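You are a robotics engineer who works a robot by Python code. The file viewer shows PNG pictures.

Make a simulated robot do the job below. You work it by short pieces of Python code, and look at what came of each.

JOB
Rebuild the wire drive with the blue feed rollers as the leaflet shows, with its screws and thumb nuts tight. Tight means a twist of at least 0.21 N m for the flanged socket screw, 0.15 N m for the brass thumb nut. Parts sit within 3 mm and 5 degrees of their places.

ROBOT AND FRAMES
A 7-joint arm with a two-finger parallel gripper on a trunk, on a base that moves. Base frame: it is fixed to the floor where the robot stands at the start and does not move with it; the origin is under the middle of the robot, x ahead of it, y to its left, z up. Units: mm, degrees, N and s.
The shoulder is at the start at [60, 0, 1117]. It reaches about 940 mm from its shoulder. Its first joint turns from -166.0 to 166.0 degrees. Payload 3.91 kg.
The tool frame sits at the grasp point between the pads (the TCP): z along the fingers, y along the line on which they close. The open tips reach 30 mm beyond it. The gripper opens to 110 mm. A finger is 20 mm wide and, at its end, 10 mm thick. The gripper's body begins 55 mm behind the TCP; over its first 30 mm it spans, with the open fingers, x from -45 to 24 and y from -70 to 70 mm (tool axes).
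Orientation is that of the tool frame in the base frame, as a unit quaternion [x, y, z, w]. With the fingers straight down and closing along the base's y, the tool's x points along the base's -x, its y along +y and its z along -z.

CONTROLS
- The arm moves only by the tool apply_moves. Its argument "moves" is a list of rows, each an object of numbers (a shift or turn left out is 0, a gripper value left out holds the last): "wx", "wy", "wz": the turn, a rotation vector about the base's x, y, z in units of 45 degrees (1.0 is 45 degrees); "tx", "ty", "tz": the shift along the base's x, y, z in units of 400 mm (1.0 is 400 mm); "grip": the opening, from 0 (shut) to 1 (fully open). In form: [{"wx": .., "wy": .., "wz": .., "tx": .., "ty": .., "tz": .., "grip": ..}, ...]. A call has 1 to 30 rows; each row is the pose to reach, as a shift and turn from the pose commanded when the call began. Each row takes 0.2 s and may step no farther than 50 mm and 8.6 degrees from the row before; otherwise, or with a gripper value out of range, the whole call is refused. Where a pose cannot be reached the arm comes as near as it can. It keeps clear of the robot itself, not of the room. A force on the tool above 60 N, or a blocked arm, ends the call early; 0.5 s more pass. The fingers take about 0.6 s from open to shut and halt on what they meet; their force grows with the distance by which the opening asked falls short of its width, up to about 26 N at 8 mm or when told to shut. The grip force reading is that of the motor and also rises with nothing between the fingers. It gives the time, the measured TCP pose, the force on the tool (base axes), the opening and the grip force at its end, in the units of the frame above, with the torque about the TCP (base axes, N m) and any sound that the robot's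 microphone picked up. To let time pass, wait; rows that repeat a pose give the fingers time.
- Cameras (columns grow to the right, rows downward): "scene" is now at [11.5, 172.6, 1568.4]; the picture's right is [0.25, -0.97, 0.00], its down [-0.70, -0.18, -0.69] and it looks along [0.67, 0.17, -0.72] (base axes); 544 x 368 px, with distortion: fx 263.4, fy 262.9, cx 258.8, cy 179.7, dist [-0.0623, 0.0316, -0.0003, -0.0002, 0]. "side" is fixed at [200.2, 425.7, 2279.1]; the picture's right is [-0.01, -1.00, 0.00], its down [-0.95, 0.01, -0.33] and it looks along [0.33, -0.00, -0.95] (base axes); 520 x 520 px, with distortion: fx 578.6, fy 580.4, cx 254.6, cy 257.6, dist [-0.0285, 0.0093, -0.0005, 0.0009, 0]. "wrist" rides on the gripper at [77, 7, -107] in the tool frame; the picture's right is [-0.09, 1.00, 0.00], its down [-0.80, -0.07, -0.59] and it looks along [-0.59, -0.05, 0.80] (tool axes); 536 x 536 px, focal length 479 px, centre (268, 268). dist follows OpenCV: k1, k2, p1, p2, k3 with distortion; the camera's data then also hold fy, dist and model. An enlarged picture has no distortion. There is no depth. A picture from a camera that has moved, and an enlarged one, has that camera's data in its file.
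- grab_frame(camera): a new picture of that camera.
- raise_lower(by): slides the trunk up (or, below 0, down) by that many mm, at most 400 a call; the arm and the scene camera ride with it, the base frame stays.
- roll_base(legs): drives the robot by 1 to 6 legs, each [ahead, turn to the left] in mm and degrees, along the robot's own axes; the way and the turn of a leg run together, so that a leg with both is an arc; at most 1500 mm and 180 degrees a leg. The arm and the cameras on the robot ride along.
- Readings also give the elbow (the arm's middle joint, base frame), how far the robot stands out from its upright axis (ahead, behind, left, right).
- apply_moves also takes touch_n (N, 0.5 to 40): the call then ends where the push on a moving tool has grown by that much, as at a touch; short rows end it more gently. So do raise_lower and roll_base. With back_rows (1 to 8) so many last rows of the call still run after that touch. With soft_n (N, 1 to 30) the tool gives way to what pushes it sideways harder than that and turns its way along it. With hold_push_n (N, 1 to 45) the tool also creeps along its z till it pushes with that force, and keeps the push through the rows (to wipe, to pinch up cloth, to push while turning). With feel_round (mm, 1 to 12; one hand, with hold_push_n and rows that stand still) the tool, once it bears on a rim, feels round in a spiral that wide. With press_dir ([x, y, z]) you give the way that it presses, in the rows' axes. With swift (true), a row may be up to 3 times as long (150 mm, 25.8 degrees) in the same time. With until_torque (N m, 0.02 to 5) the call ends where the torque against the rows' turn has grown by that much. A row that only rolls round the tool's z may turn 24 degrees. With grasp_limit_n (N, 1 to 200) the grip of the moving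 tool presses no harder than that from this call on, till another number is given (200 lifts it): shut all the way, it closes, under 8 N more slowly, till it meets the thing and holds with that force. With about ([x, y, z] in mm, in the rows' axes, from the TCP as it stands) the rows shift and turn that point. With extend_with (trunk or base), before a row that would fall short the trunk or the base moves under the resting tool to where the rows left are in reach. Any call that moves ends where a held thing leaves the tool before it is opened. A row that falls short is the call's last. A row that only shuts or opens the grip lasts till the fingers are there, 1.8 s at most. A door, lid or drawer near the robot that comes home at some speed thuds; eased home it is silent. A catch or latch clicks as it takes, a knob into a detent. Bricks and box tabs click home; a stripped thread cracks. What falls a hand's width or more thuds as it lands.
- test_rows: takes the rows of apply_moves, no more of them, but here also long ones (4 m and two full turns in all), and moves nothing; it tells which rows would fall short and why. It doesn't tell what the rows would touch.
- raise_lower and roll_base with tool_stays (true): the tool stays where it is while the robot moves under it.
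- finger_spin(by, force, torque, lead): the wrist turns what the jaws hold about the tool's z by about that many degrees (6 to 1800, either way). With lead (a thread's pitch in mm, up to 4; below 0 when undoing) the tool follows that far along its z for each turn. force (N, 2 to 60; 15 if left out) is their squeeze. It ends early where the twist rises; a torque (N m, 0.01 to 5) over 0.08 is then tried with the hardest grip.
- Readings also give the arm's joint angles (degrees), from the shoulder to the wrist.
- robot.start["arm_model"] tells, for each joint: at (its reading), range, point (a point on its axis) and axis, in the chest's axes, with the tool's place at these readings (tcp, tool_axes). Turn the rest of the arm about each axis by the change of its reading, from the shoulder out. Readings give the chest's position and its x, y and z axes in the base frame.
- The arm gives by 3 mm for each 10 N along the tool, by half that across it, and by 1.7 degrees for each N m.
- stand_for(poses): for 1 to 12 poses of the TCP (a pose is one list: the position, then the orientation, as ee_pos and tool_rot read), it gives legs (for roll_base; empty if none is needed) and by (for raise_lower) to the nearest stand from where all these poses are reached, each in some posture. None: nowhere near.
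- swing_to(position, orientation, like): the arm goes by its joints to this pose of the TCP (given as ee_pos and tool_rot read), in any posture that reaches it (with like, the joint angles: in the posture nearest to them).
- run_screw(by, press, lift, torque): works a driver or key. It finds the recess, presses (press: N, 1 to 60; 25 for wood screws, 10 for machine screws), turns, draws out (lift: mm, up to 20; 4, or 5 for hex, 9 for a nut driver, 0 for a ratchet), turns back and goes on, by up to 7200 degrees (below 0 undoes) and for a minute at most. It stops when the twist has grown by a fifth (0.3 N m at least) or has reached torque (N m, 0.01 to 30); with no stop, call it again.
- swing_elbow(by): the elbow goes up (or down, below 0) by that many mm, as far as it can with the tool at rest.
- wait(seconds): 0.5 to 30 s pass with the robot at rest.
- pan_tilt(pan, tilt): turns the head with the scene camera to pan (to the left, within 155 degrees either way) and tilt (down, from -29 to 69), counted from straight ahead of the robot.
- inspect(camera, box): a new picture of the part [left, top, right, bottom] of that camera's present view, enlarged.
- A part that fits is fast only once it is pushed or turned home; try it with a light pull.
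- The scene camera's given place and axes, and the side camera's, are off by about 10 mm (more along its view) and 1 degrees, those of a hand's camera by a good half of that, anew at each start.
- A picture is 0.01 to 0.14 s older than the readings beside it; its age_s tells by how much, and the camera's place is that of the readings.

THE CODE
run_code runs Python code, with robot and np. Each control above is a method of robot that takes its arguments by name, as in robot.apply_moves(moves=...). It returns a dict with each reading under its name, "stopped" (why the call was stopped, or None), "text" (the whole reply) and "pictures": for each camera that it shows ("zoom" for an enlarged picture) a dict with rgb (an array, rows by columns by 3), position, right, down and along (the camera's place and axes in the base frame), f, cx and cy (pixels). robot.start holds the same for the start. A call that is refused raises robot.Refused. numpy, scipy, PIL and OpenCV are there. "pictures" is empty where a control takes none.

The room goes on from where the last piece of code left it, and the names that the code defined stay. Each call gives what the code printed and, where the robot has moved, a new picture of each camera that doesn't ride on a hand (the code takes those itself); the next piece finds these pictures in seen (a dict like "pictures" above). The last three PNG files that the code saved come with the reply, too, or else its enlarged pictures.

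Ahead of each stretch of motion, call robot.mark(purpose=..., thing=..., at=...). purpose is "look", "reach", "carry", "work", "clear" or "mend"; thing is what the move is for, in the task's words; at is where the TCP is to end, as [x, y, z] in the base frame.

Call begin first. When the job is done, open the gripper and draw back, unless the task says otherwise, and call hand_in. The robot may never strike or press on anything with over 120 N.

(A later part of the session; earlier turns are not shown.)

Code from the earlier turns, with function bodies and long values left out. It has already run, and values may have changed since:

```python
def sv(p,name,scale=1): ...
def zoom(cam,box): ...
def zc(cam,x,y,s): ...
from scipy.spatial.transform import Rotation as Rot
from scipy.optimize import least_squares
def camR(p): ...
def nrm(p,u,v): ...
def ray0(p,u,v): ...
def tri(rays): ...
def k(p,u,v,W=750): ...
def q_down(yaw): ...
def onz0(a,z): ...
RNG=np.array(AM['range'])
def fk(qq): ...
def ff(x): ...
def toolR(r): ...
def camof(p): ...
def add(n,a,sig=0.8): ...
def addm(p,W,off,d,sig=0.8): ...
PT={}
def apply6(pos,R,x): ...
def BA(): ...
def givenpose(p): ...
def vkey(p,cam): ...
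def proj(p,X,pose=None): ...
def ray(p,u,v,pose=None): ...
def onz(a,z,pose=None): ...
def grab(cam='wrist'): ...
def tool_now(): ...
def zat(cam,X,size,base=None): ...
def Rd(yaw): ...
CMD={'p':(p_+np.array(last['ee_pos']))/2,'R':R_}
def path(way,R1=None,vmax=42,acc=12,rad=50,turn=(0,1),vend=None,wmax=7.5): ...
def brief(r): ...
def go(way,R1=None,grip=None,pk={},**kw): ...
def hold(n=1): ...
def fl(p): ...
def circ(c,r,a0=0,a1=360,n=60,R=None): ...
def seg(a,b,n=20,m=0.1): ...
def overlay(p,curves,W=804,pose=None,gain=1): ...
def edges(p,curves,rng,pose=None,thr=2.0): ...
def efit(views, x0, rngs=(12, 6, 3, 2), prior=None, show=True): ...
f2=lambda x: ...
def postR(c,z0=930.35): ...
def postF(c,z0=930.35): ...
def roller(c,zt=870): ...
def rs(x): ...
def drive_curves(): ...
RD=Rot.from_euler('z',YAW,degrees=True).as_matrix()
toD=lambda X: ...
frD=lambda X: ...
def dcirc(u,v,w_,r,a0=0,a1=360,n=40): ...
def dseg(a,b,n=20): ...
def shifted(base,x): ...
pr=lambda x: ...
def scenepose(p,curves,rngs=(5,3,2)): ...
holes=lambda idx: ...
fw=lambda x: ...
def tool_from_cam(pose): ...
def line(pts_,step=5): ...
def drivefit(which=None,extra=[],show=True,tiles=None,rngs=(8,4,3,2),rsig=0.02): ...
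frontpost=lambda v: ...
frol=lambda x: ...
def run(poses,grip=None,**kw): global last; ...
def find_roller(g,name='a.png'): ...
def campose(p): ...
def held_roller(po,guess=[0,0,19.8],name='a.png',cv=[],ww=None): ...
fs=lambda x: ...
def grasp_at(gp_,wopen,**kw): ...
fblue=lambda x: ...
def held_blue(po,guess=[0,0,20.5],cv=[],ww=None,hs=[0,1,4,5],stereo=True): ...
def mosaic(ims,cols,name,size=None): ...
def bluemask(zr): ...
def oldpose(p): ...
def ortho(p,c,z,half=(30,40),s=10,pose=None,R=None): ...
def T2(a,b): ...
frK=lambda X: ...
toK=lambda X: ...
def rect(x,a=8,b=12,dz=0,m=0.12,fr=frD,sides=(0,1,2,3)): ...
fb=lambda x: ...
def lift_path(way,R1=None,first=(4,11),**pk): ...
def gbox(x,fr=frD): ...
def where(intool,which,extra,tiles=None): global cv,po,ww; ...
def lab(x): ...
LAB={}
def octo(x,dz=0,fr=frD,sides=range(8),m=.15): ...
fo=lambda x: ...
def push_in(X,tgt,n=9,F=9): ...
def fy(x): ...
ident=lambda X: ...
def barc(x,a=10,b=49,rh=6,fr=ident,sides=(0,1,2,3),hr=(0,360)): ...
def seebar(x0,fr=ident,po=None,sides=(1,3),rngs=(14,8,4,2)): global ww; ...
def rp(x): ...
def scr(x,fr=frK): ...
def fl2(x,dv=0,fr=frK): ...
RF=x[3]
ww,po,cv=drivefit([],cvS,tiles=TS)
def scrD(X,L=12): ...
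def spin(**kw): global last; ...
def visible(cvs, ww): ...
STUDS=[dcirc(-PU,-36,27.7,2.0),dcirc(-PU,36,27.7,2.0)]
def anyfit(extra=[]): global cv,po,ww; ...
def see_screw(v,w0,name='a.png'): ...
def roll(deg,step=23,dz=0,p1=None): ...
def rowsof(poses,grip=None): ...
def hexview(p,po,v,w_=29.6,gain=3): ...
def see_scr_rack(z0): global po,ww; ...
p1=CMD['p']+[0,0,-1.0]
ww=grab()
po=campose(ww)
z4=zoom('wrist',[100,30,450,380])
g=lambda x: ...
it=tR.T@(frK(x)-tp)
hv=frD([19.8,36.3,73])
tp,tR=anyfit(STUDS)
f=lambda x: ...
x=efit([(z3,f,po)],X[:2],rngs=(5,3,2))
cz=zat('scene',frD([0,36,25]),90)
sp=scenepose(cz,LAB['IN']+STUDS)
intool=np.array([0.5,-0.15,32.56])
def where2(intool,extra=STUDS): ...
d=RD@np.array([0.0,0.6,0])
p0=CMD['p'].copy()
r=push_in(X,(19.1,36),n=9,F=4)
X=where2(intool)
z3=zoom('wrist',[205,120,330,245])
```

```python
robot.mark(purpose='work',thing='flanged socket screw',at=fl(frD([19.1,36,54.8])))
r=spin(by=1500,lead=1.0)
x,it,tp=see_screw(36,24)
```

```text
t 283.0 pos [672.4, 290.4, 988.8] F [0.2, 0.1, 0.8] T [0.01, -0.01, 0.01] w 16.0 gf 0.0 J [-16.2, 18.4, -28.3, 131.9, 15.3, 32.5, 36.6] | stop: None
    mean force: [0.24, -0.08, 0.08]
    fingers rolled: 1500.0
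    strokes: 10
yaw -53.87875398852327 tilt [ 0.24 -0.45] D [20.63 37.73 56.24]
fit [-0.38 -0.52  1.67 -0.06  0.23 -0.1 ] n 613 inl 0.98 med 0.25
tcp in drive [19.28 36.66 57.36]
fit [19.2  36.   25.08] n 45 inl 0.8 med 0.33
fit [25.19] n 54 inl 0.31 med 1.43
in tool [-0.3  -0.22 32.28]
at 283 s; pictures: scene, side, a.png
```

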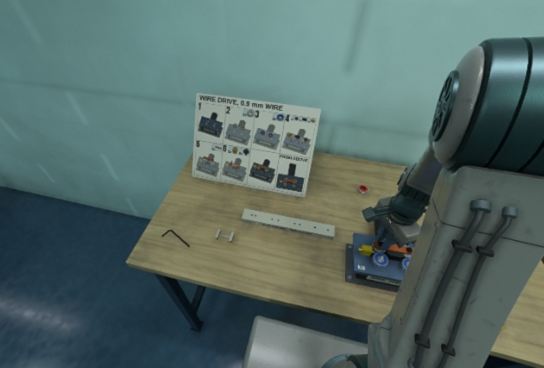

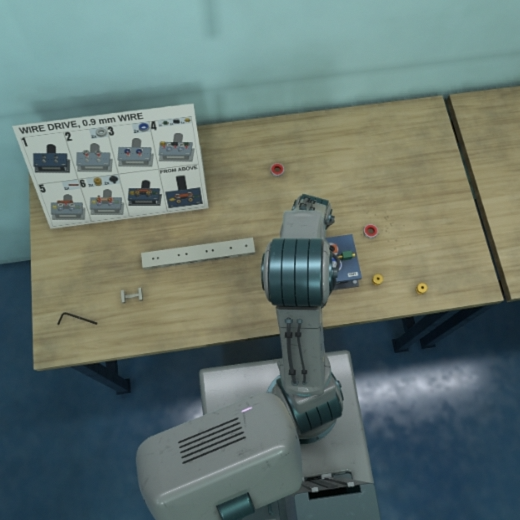

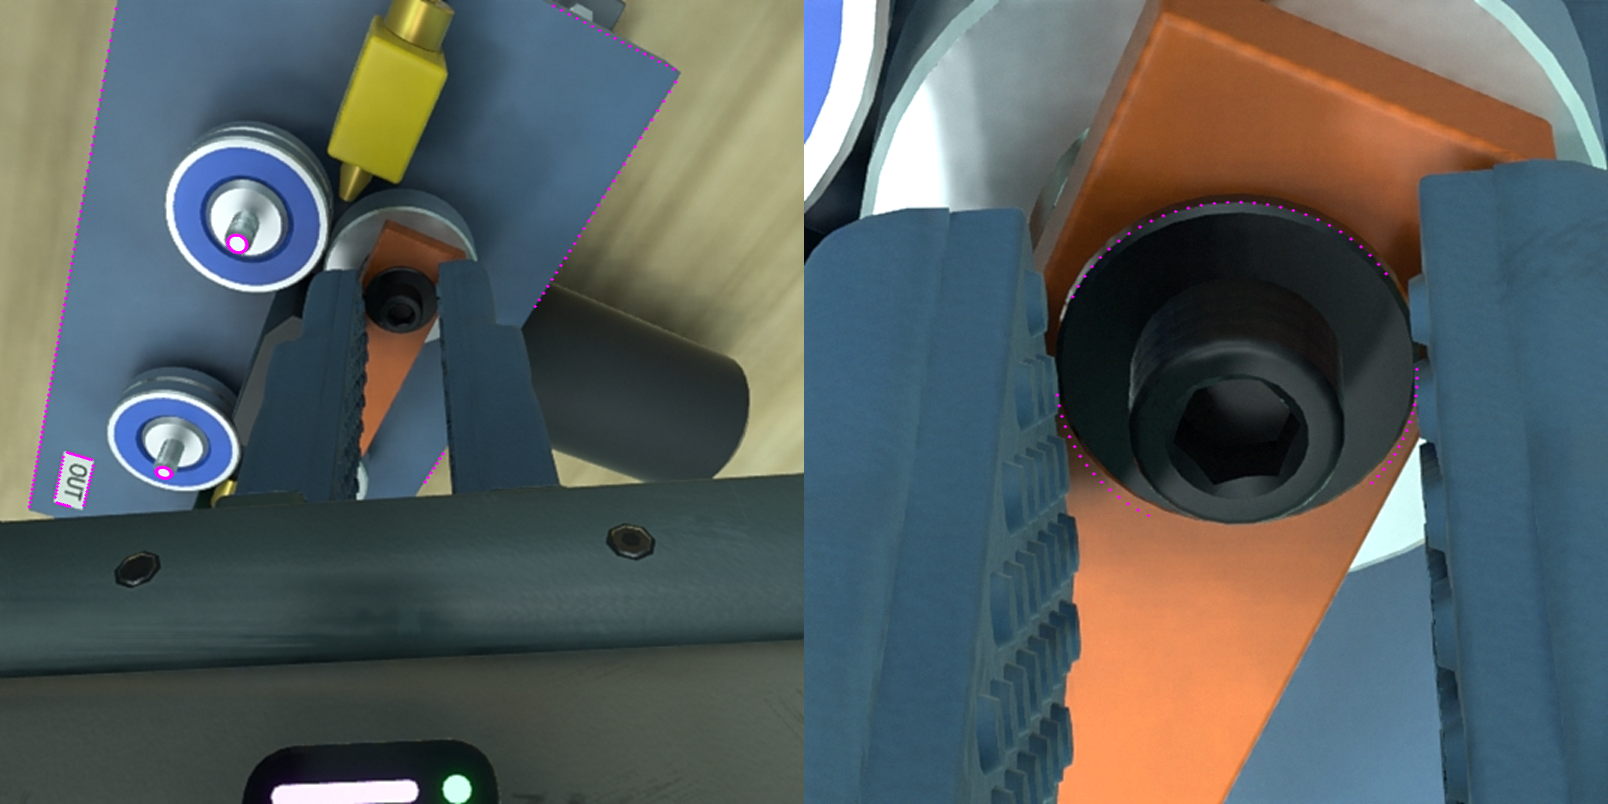

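```python
r=spin(by=1000,lead=1.0,torque=0.28)
x,it,tp=see_screw(36,22.5)
hexL=zat('wrist',frD([19.1,36,28]),90); poL=po
mosaic([hexview(hexL,poL,36)],1,'b.png')
```

```text
t 312.2 pos [670.8, 288.8, 986.2] F [0.5, 0.5, 0.3] T [-0.01, -0.01, -0.01] w 16.9 gf 0.0 J [-37.2, 25.8, -53.6, 131.6, 34.2, 37.6, 143.6] | stop: it turns too hard, or the strokes slip, at about 0.10 N m
    mean force: [0.45, 0.02, 0.05]
    fingers rolled: 624.0
    strokes: 6
    stopped: it turns too hard, or the strokes slip, at about 0.10 N m
yaw -178.80419345799447 tilt [-0.16 -0.6 ] D [19.43 36.69 54.48]
fit [ 0.81 -0.77  1.    0.14  0.26 -0.04] n 635 inl 1.0 med 0.25
tcp in drive [19.95 36.06 56.23]
fit [17.65 36.18 20.34] n 62 inl 0.71 med 0.65
fit [22.31] n 60 inl 0.62 med 0.66
in tool [-2.02 -0.15 35.91]
at 312 s; pictures: scene, side, a.png, b.png
```

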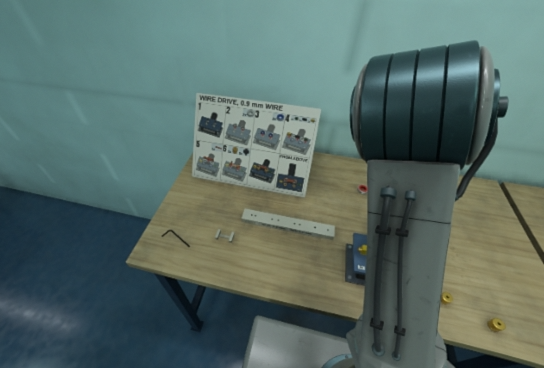

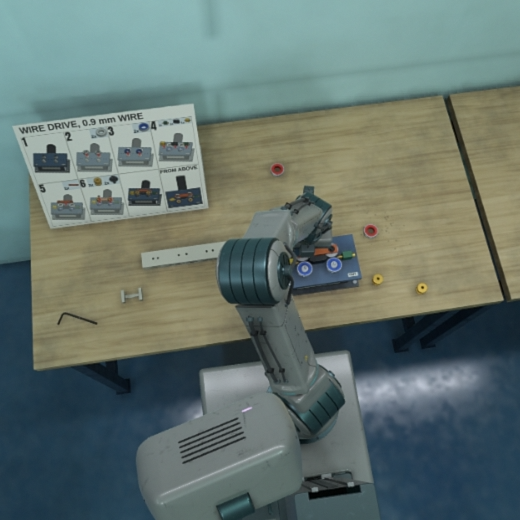

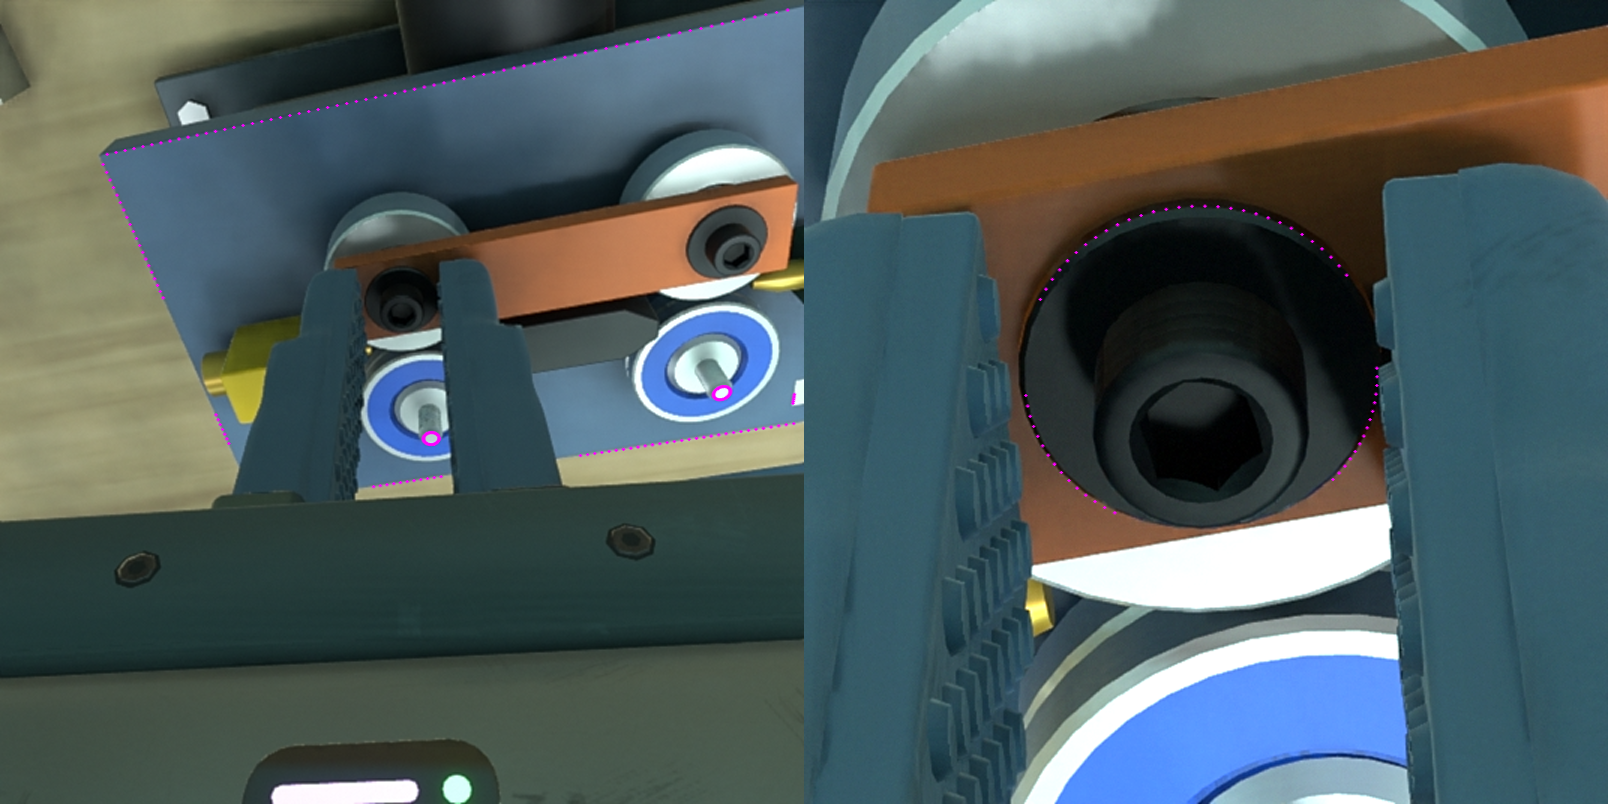

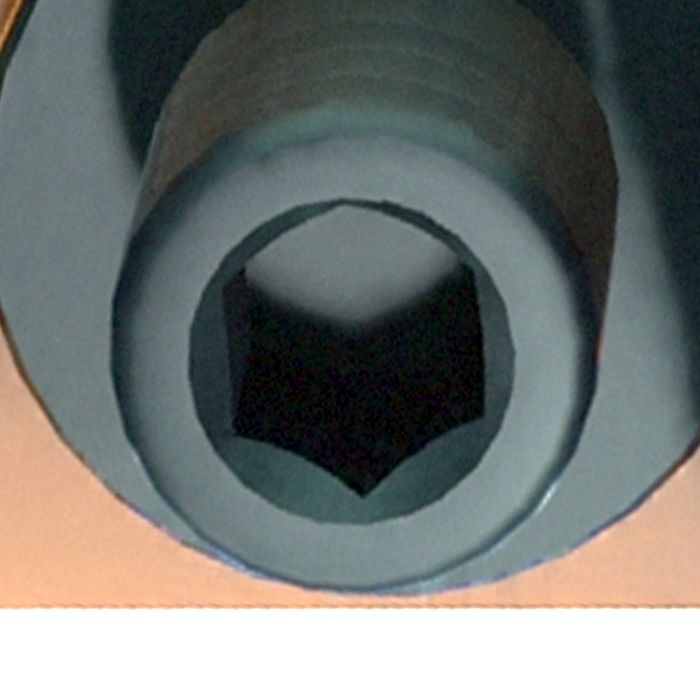

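```python
kc=zat('scene',PT['key5'],70); ks=zat('side',PT['key5'],86)
I3=np.eye(3)
mosaic([np.clip(ortho(p,[540,850],861.8,half=(40,60),s=8,R=I3)*1.6,0,255) for p in (kc,ks)],2,'a.png')
CH=np.array([252.2,301,1117.0]); RCH=Rot.from_euler('z',6.53,degrees=True).as_matrix()
def fkw(qq,ch=None):
    ch=CH if ch is None else ch
    p,R,js=fk(qq); return ch+RCH@p,RCH@R,[ch+RCH@j for j in js]
def ik(p,R,qs,ch=None,wn=0.002):
    def res(qq):
        a,B,_=fkw(qq,ch); return np.r_[a-p,Rot.from_matrix(B@R.T).as_rotvec(degrees=True)*3,(qq-qs)*wn]
    s=least_squares(res,np.clip(qs,RNG[:,0]+1,RNG[:,1]-1),bounds=(RNG[:,0],RNG[:,1])); return s.x,np.linalg.norm(s.fun[:6])
def keypose(v,phi,r,side,L=45,h=26.3):
    # side=+1: camera toward the bend. r: roll of the short leg toward tool z
    zh=RD@np.array([np.cos(np.radians(phi)),-np.sin(np.radians(phi)),0]); up=np.array([0,0,1.])
    c,s_=np.cos(np.radians(r)),np.sin(np.radians(r))
    z=zh*c-up*s_; y=side*(up*c+zh*s_); x=np.cross(y,z); R=np.c_[x,y,z]
    bend=frD([19.05,v,h+30.5]); return bend-R@[side*L,0,28],R
for v,phi in((-36,-31),(-36,-10),(36,86),(36,110)):
  for r_ in(0,30):
    for side in(1,-1):
        p,R=keypose(v,phi,r_,side); best=[]
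        for qs in ([20,20,0,120,0,30,0],[40,30,0,120,90,90,0],[40,30,0,120,-90,90,0],[-30,30,0,120,90,90,0],[-30,30,0,120,-90,90,0],[40,30,0,120,90,-90,0],[-30,30,0,120,-90,-90,0]):
            qq,e=ik(p,R,np.array(qs,float))
            if e<.5 and qq[5]>0: best.append(qq)
        print(v,phi,r_,side,np.round(p),np.round(p-R[:,2]*205),[np.round(b).astype(int).tolist() for b in best[:2]])
```

```text
-36 -31 0 1 [686. 164. 989.] [526.  36. 989.] [[72, 50, 15, 132, 85, 78, -90], [52, 49, -7, 132, 92, 95, -90]]
-36 -31 0 -1 [686. 164. 989.] [526.  36. 989.] [[53, 49, -6, 132, 91, 94, 90], [36, 53, -24, 132, 97, 109, 91]]
-36 -31 30 1 [ 689.  166. 1003.] [ 550.   56. 1105.] [[54, 29, 1, 136, 86, 60, -72], [42, 29, -12, 136, 88, 66, -72]]
-36 -31 30 -1 [ 689.  166. 1003.] [ 550.   56. 1105.] [[41, 29, -14, 136, 88, 66, 108], [18, 36, -40, 136, 93, 81, 108]]
-36 -10 0 1 [667. 165. 989.] [472. 103. 989.] [[59, 49, 1, 146, 110, 94, -104], [43, 51, -15, 146, 113, 107, -99]]
-36 -10 0 -1 [667. 165. 989.] [472. 103. 989.] [[62, 49, 3, 146, 109, 93, 75], [132, 111, 69, 146, -157, 7, -52]]
-36 -10 30 1 [ 671.  166. 1003.] [ 501.  113. 1105.] []
-36 -10 30 -1 [ 671.  166. 1003.] [ 501.  113. 1105.] []
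36 86 0 1 [621. 306. 989.] [580. 507. 989.] [[0, 56, 32, 134, -72, 114, -78], [-35, 49, -5, 134, -64, 86, -90]]
36 86 0 -1 [621. 306. 989.] [580. 507. 989.] [[-49, 51, -20, 134, -58, 75, 84], [-15, 50, 16, 134, -69, 100, 97]]
36 86 30 1 [ 622.  303. 1003.] [ 586.  477. 1105.] [[15, 36, 45, 140, -72, 87, -94], [-27, 27, -2, 140, -63, 64, -104]]
36 86 30 -1 [ 622.  303. 1003.] [ 586.  477. 1105.] [[-26, 27, -2, 140, -63, 65, 76], [-14, 28, 12, 140, -66, 70, 79]]
36 110 0 1 [633. 325. 989.] [677. 525. 989.] [[1, 57, 29, 118, -55, 115, -84], [-26, 51, -2, 118, -47, 97, -99]]
36 110 0 -1 [633. 325. 989.] [677. 525. 989.] [[-45, 55, -24, 118, -38, 85, 69], [-17, 52, 9, 118, -50, 102, 86]]
36 110 30 1 [ 632.  321. 1003.] [ 670.  495. 1105.] [[20, 45, 50, 125, -58, 99, -88], [-23, 33, -2, 125, -43, 75, -108]]
36 110 30 -1 [ 632.  321. 1003.] [ 670.  495. 1105.] [[-31, 33, -12, 125, -39, 71, 68], [-28, 33, -9, 125, -41, 72, 69]]
at 312 s; pictures: a.png
```

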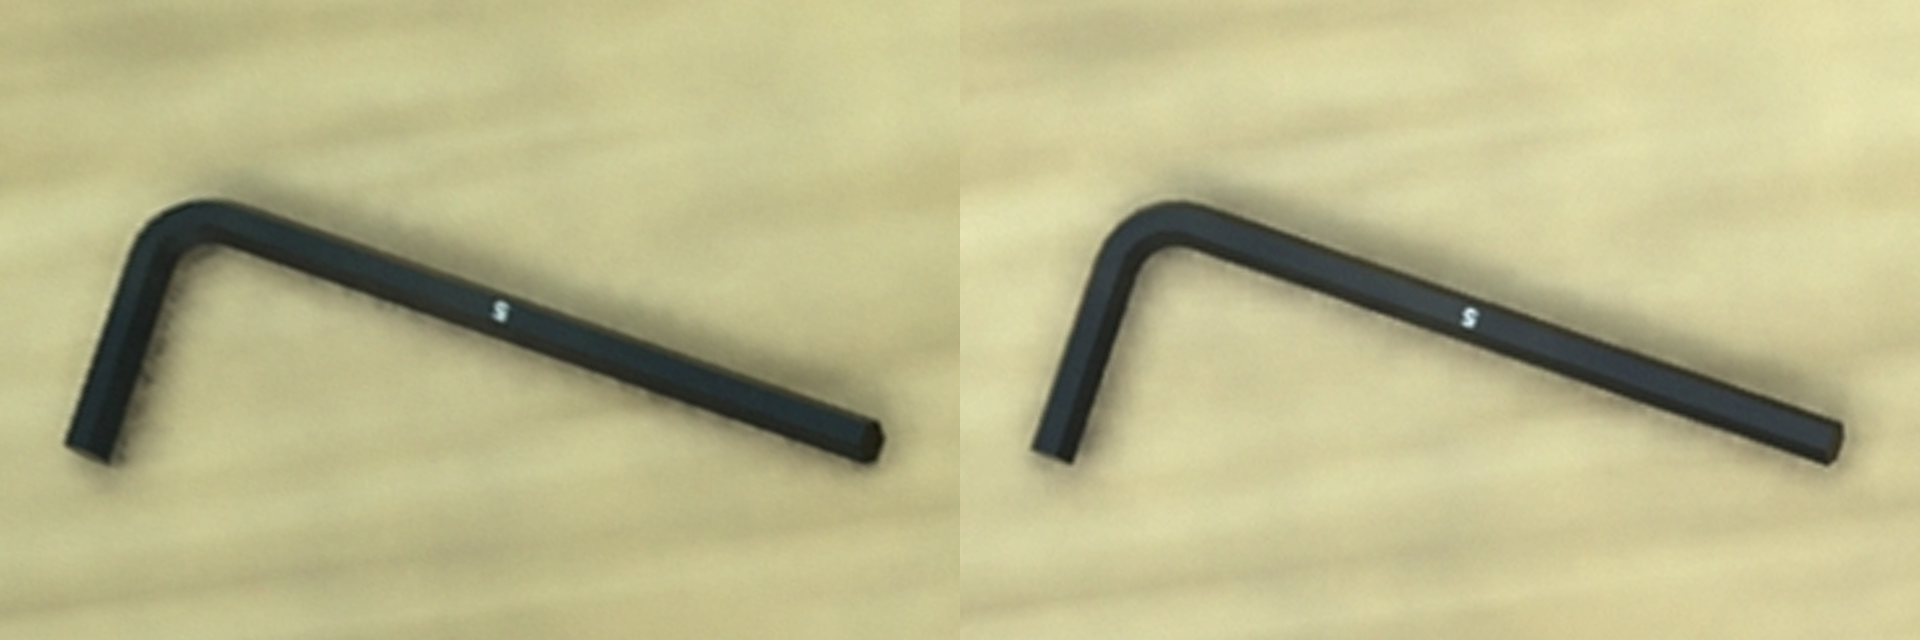

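```python
CMD['p']=tp-[0,0,1.3]; CMD['R']=Rd(np.degrees(np.arctan2(-tR[1,0],-tR[0,0])))
yaw0=np.degrees(np.arctan2(-tR[1,0],-tR[0,0])); yaw0=yaw0-360 if yaw0>0 else yaw0
KY=71.2; KB=np.array([554.6,889.4,861.8]); Rk=Rd(KY); print(Rk[:,0],yaw0)
pre=KB+Rk[:,0]*46; pre[2]=910
robot.mark(purpose='reach',thing='hex key',at=fl([pre[0],pre[1],889.5]))
ps=path([CMD['p']+[0,0,50],pre+[10,-40,115],pre],rad=40,vmax=26.5,acc=9)
n=len(ps); print(n)
if n<30:
    ps=path([CMD['p']+[0,0,50],pre+[10,-40,115],pre],rad=40,vmax=24,acc=8); n=len(ps)
ps=[(p,Rd(yaw0+(KY-yaw0)*(i+1)/n)) for i,(p,_) in enumerate(ps)]
print(n,robot.test_rows(moves=rowsof(ps,20))['text'])
r=run(ps,20)
ww=grab(); po=campose(ww); zk=zoom('wrist',[170,20,490,340])
def keyframe(B,yaw,roll_=0):
    # columns: along the long leg from the bend, along the short leg, normal
    return np.array(B,float),Rd(yaw)@Rot.from_euler('x',roll_,degrees=True).as_matrix()
HEX=np.array([[np.cos(a),np.sin(a)] for a in np.radians(np.arange(6)*60)])*2.887
def keysil(B,K,cam,Ll=93,Ls=33,lr=((10,90),),sr=(10,32),tips=True):
    out=[]
    def sil(ax,e1,e2,a,b):
        c=B+ax*(a+b)/2; n=np.cross(ax,c-cam); V=HEX[:,:1]*e1+HEX[:,1:]*e2; d=V@n
        return [seg(B+ax*a+V[i],B+ax*b+V[i],max(6,int((b-a)/1.5)),0) for i in(np.argmax(d),np.argmin(d))]
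    for a,b in lr: out+=sil(K[:,0],K[:,1],K[:,2],a,b)
    out+=sil(K[:,1],K[:,0],K[:,2],*sr)
    if tips:
        for ax,e1,L in((0,1,Ll),(1,0,Ls)):
            V=B+K[:,ax]*L+HEX[:,:1]*K[:,e1]+HEX[:,1:]*K[:,2]; out+=[seg(V[i],V[(i+1)%6],4,.1) for i in range(6)]
    return out
f=lambda x:keysil(*keyframe([x[0],x[1],861.8],x[2]),po[0],tips=False)
x=efit([(zk,f,po)],[KB[0],KB[1],KY],rngs=(8,5,3,2))
mosaic([ww,overlay(zk,keysil(*keyframe([x[0],x[1],861.8],x[2]),po[0]),900,gain=1.5)],2,'a.png',900)
```

```text
[-0.32 -0.95 -0.  ] -352.43180328570435
28
30 would fall short: row 26, 27 (row 26: joint 7 at its end (1 is at the shoulder); short by 13.0 mm and 377.0 degrees; another posture of the arm reaches the last pose; with extend_with the robot looks for a place from which the rows are in reach)
Traceback (most recent call last):
  File "code77", line 13, in <module>
    r=run(ps,20)
  File "code22", line 14, in run
    r=robot.apply_moves(moves=rowsof(poses,grip),**kw); last=r; brief(r)
Refused: row 1 steps farther than a row can; nothing moved
at 312 s; pictures: scene, side
```

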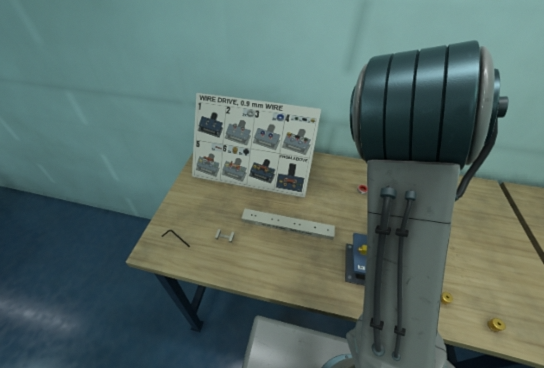

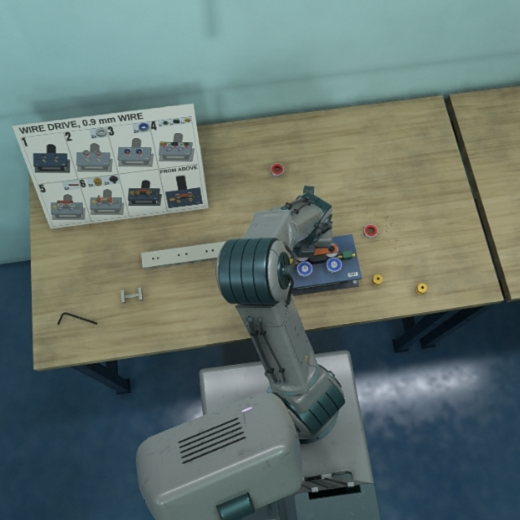

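```python
tp,tR=anyfit(STUDS); _,Rn=tool_now()
yaw0=np.degrees(np.arctan2(-Rn[1,0],-Rn[0,0])); yaw0=yaw0-360 if yaw0>0 else yaw0; print(yaw0)
CMD['p']=tp-[0,0,1.3]; CMD['R']=Rd(yaw0)
ps=path([CMD['p']+[0,0,50],pre+[10,-40,115],pre],rad=40,vmax=24,acc=8); n=len(ps)
ps=[(p,Rd(yaw0+(KY-yaw0)*(i+1)/n)) for i,(p,_) in enumerate(ps)]
t_=robot.test_rows(moves=rowsof(ps,20))['text']; print(n,t_)
assert t_.startswith('every')
r=run(ps,20)
ww=grab(); po=campose(ww); zk=zoom('wrist',[170,20,490,340])
def keyframe(B,yaw,roll_=0):
    return np.array(B,float),Rd(yaw)@Rot.from_euler('x',roll_,degrees=True).as_matrix()
HEX=np.array([[np.cos(a),np.sin(a)] for a in np.radians(np.arange(6)*60)])*2.887
def keysil(B,K,cam,Ll=93,Ls=33,lr=((10,90),),sr=(10,32),tips=True):
    out=[]
    def sil(ax,e1,e2,a,b):
        c=B+ax*(a+b)/2; n=np.cross(ax,c-cam); V=HEX[:,:1]*e1+HEX[:,1:]*e2; d=V@n
        return [seg(B+ax*a+V[i],B+ax*b+V[i],max(6,int((b-a)/1.5)),0) for i in(np.argmax(d),np.argmin(d))]
    for a,b in lr: out+=sil(K[:,0],K[:,1],K[:,2],a,b)
    out+=sil(K[:,1],K[:,0],K[:,2],*sr)
    if tips:
        for ax,e1,L in((0,1,Ll),(1,0,Ls)):
            V=B+K[:,ax]*L+HEX[:,:1]*K[:,e1]+HEX[:,1:]*K[:,2]; out+=[seg(V[i],V[(i+1)%6],4,.1) for i in range(6)]
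    return out
f=lambda x:keysil(*keyframe([x[0],x[1],861.8],x[2]),po[0],tips=False)
x=efit([(zk,f,po)],[KB[0],KB[1],KY],rngs=(8,5,3,2))
mosaic([ww,overlay(zk,keysil(*keyframe([x[0],x[1],861.8],x[2]),po[0]),900,gain=1.5)],2,'a.png',900)
```

```text
fit [ 0.82 -0.77  0.99  0.14  0.26 -0.04] n 635 inl 1.0 med 0.24
tcp in drive [19.95 36.07 56.23]
-178.80419345799447
30 every row is in reach
t 318.7 pos [541.6, 848.0, 908.8] F [0.0, 0.0, -0.7] T [0.04, -0.01, 0.01] w 19.7 gf 0.0 J [-54.4, 49.8, 8.9, 85.6, -8.9, 45.2, 1.4] | stop: None
    joints allow a turn about the tool's z of: [210.0, -210.0]
   cmd [539.78 845.85 910.  ] cam-derived [540.65 846.35 909.07] rot err [0.2  0.51 0.44] chest z 1117.4
fit [554.66 887.18  71.18] n 110 inl 0.98 med 0.01
at 319 s; pictures: scene, side, a.png
```

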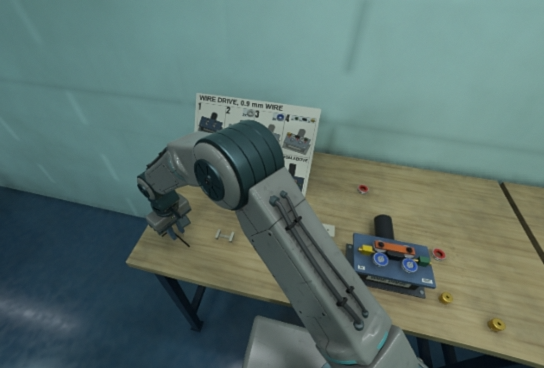

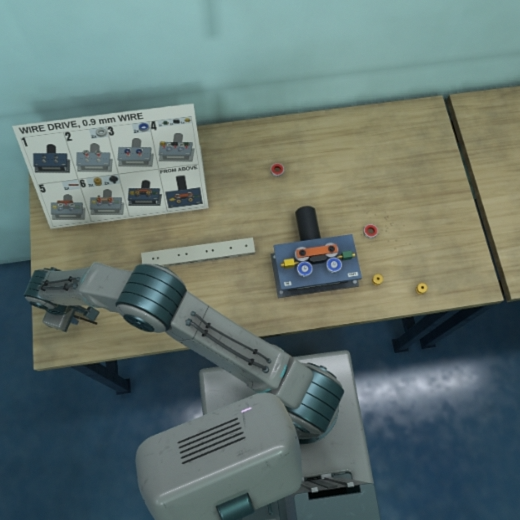

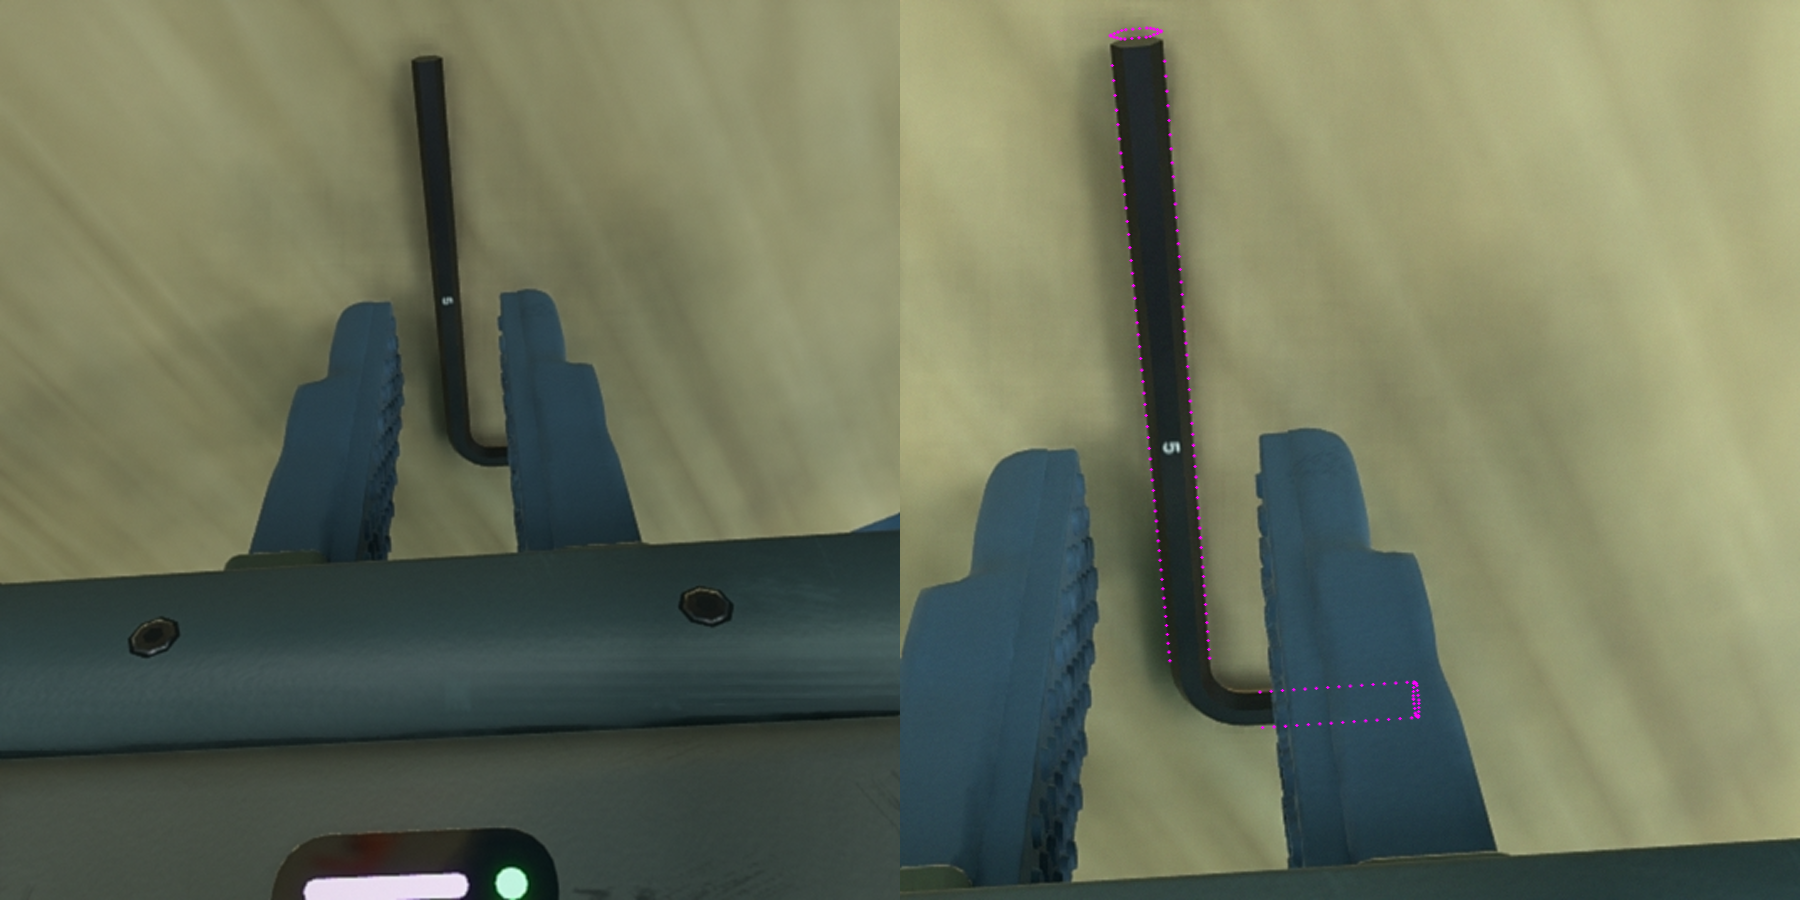

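```python
KB0=np.array([x[0],x[1],861.8])
CMD['R']=tool_now()[1]
p0=CMD['p'].copy(); dl=np.array([-0.2,-1.2,0])
ps=[(p,Rk) for p,_ in line([p0+dl-[0,0,15]],5)]+[(p0+dl-[0,0,15+1.2*i],Rk) for i in range(1,8)]
r=run(ps,14,touch_n=3)
ww=grab(); po=campose(ww); zk=zoom('wrist',[170,20,490,340]); tp,tR=tool_from_cam(po)
f=lambda x:keysil(*keyframe([x[0],x[1],tp[2]-27.5],x[2]),po[0],tips=False)
x=efit([(zk,f,po)],[KB[0],KB[1]-1,KY],rngs=(8,5,3,2))
print('bend in tool',tR.T@(np.array([x[0],x[1],tp[2]-27.5])-tp))
mosaic([zat('scene',PT['key5'],70),overlay(zk,keysil(*keyframe([x[0],x[1],tp[2]-27.5],x[2]),po[0]),900,gain=1.5)],2,'a.png',900)
```

```text
t 321.4 pos [539.7, 845.0, 890.4] F [-1.3, -0.7, 1.4] T [0.0, 0.03, 0.01] w 13.9 gf 0.1 J [-55.1, 51.4, 8.2, 86.3, -9.3, 42.7, 2.6] | stop: stopped in row 11: the force on the tool changed by as much as was asked; the commanded pose now lies on the row's line, as far along as the tool got
    joints allow a turn about the tool's z of: [210.0, -210.0]
    stopped in row 11: the force on the tool changed by as much as was asked; the commanded pose now lies on the row's line, as far along as the tool got
   cmd [539.58 844.65 889.91] cam-derived [539.63 845.77 889.39] rot err [ 0.28 -0.07 -0.19] chest z 1117.3
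code15:44: RuntimeWarning: Mean of empty slice.
  if show: print('fit',x,'n',len(s.fun),'inl',round(float((abs(s.fun)<1).mean()),2),'med',round(float(np.median(abs(s.fun))),2))
numpy/_core/_methods.py:144: RuntimeWarning: invalid value encountered in scalar divide
  ret = ret.dtype.type(ret / rcount)
numpy/_core/fromnumeric.py:3860: RuntimeWarning: Mean of empty slice.
  return _methods._mean(a, axis=axis, dtype=dtype,
fit [503.26 736.45  71.09] n 0 inl nan med nan
bend in tool [115.35  -1.2   26.92]
at 321 s; pictures: scene, side, a.png
```

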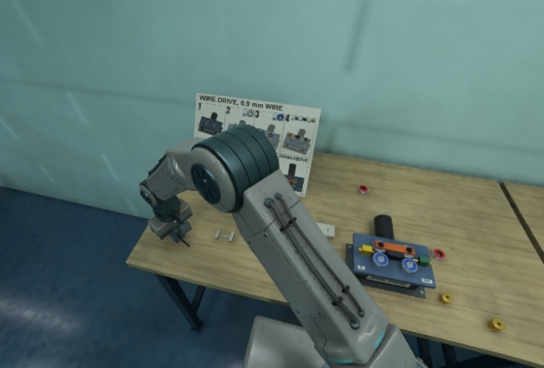

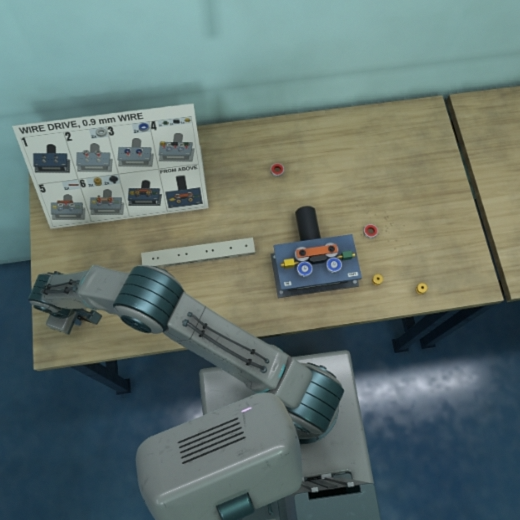

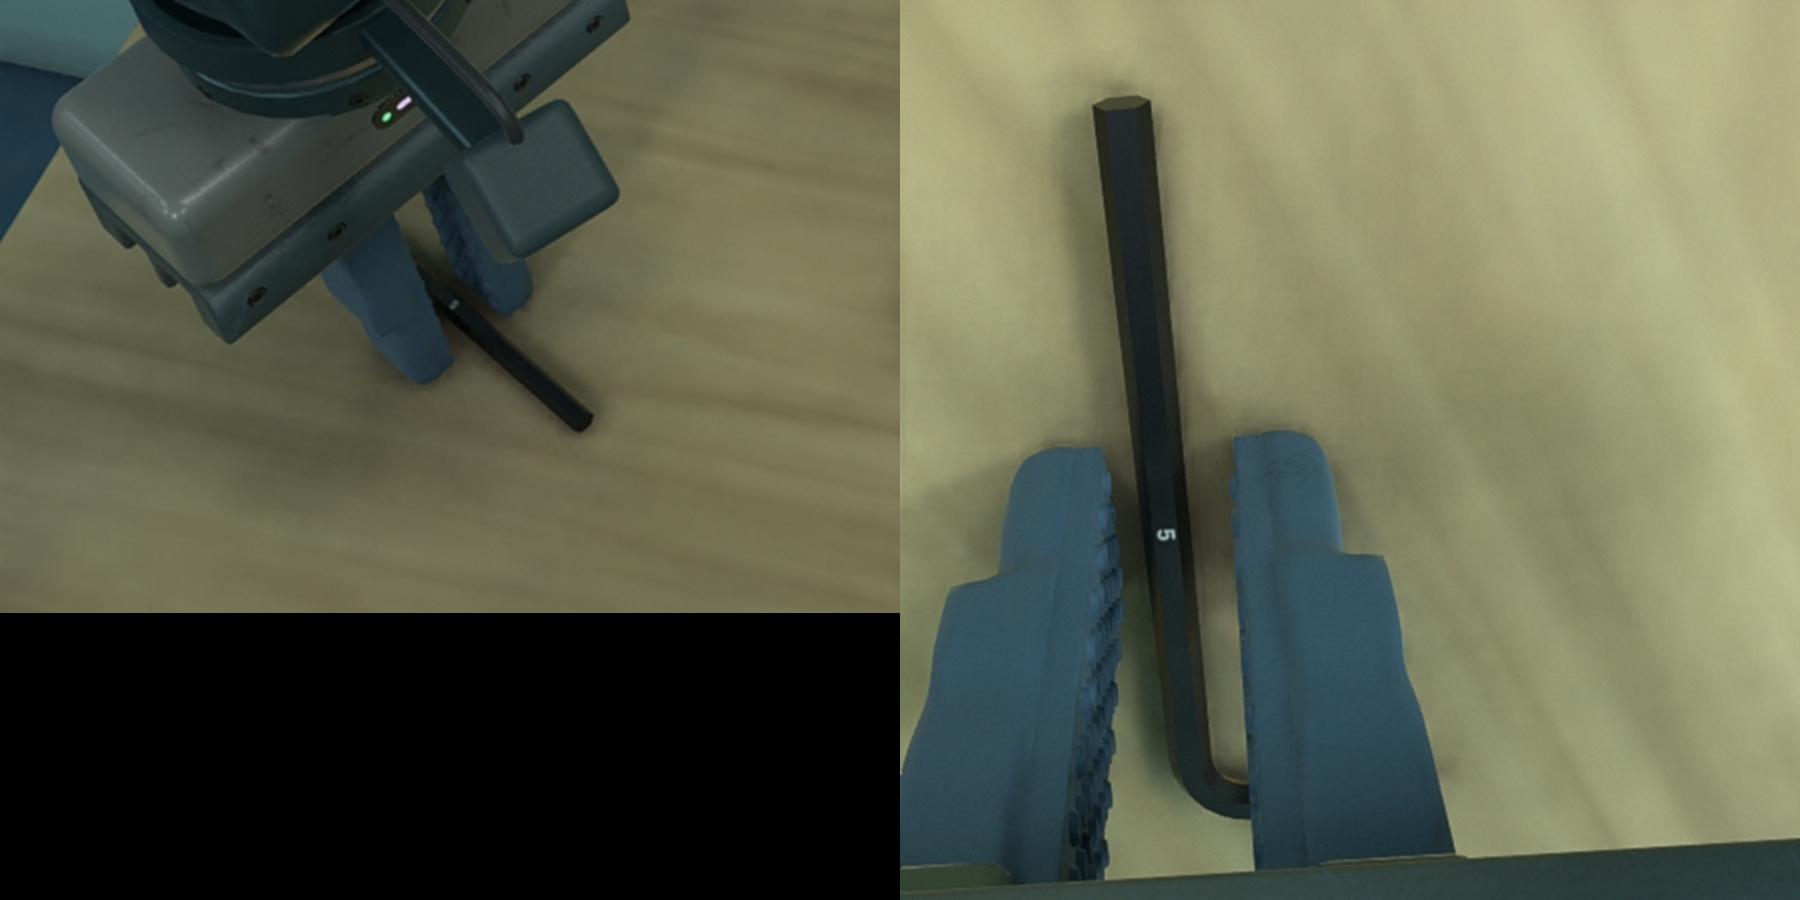

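```python
zk0=zk; po0=po; KGRIP=(CMD['p'].copy(),CMD['R'].copy())
r=run(hold(1),0)
zk1=zoom('wrist',[170,20,490,340])
robot.mark(purpose='carry',thing='hex key',at=fl(keypose(36,86.5,0,-1)[0]))
r=run(lift_path([CMD['p']+[5,-15,70]],first=(4,)))
ww=grab(); zk2=zoom('wrist',[170,20,490,340])
mosaic([overlay(zk1,[],gain=1.5),overlay(zk2,[],gain=1.5),zat('scene',CMD['p']+[0,20,-28],70),zat('side',CMD['p']+[0,20,-28],86)],2,'a.png',804)
```

```text
t 321.9 pos [538.2, 844.2, 890.9] F [1.1, 0.1, 1.2] T [0.01, 0.01, 0.01] w 4.9 gf 26.1 J [-55.1, 51.2, 8.2, 86.6, -9.3, 42.5, 2.6] | stop: None
    mean force: [0.11, -0.1, 0.92]
    joints allow a turn about the tool's z of: [210.0, -210.0]
   cmd [539.58 844.65 889.91] cam-derived [537.88 844.32 889.81] rot err [ 0.26  0.01 -0.2 ] chest z 1117.3
t 323.3 pos [544.8, 830.2, 961.5] F [-0.7, -0.9, 0.1] T [0.0, -0.01, 0.02] w 4.9 gf 26.0 J [-53.0, 43.0, 9.4, 89.2, -8.4, 48.2, 1.0] | stop: None
    joints allow a turn about the tool's z of: [220.0, -210.0]
   cmd [544.58 829.65 959.91] cam-derived [543.91 828.44 961.78] rot err [ 0.32  0.05 -0.03] chest z 1117.3
at 323 s; pictures: scene, side, a.png
```

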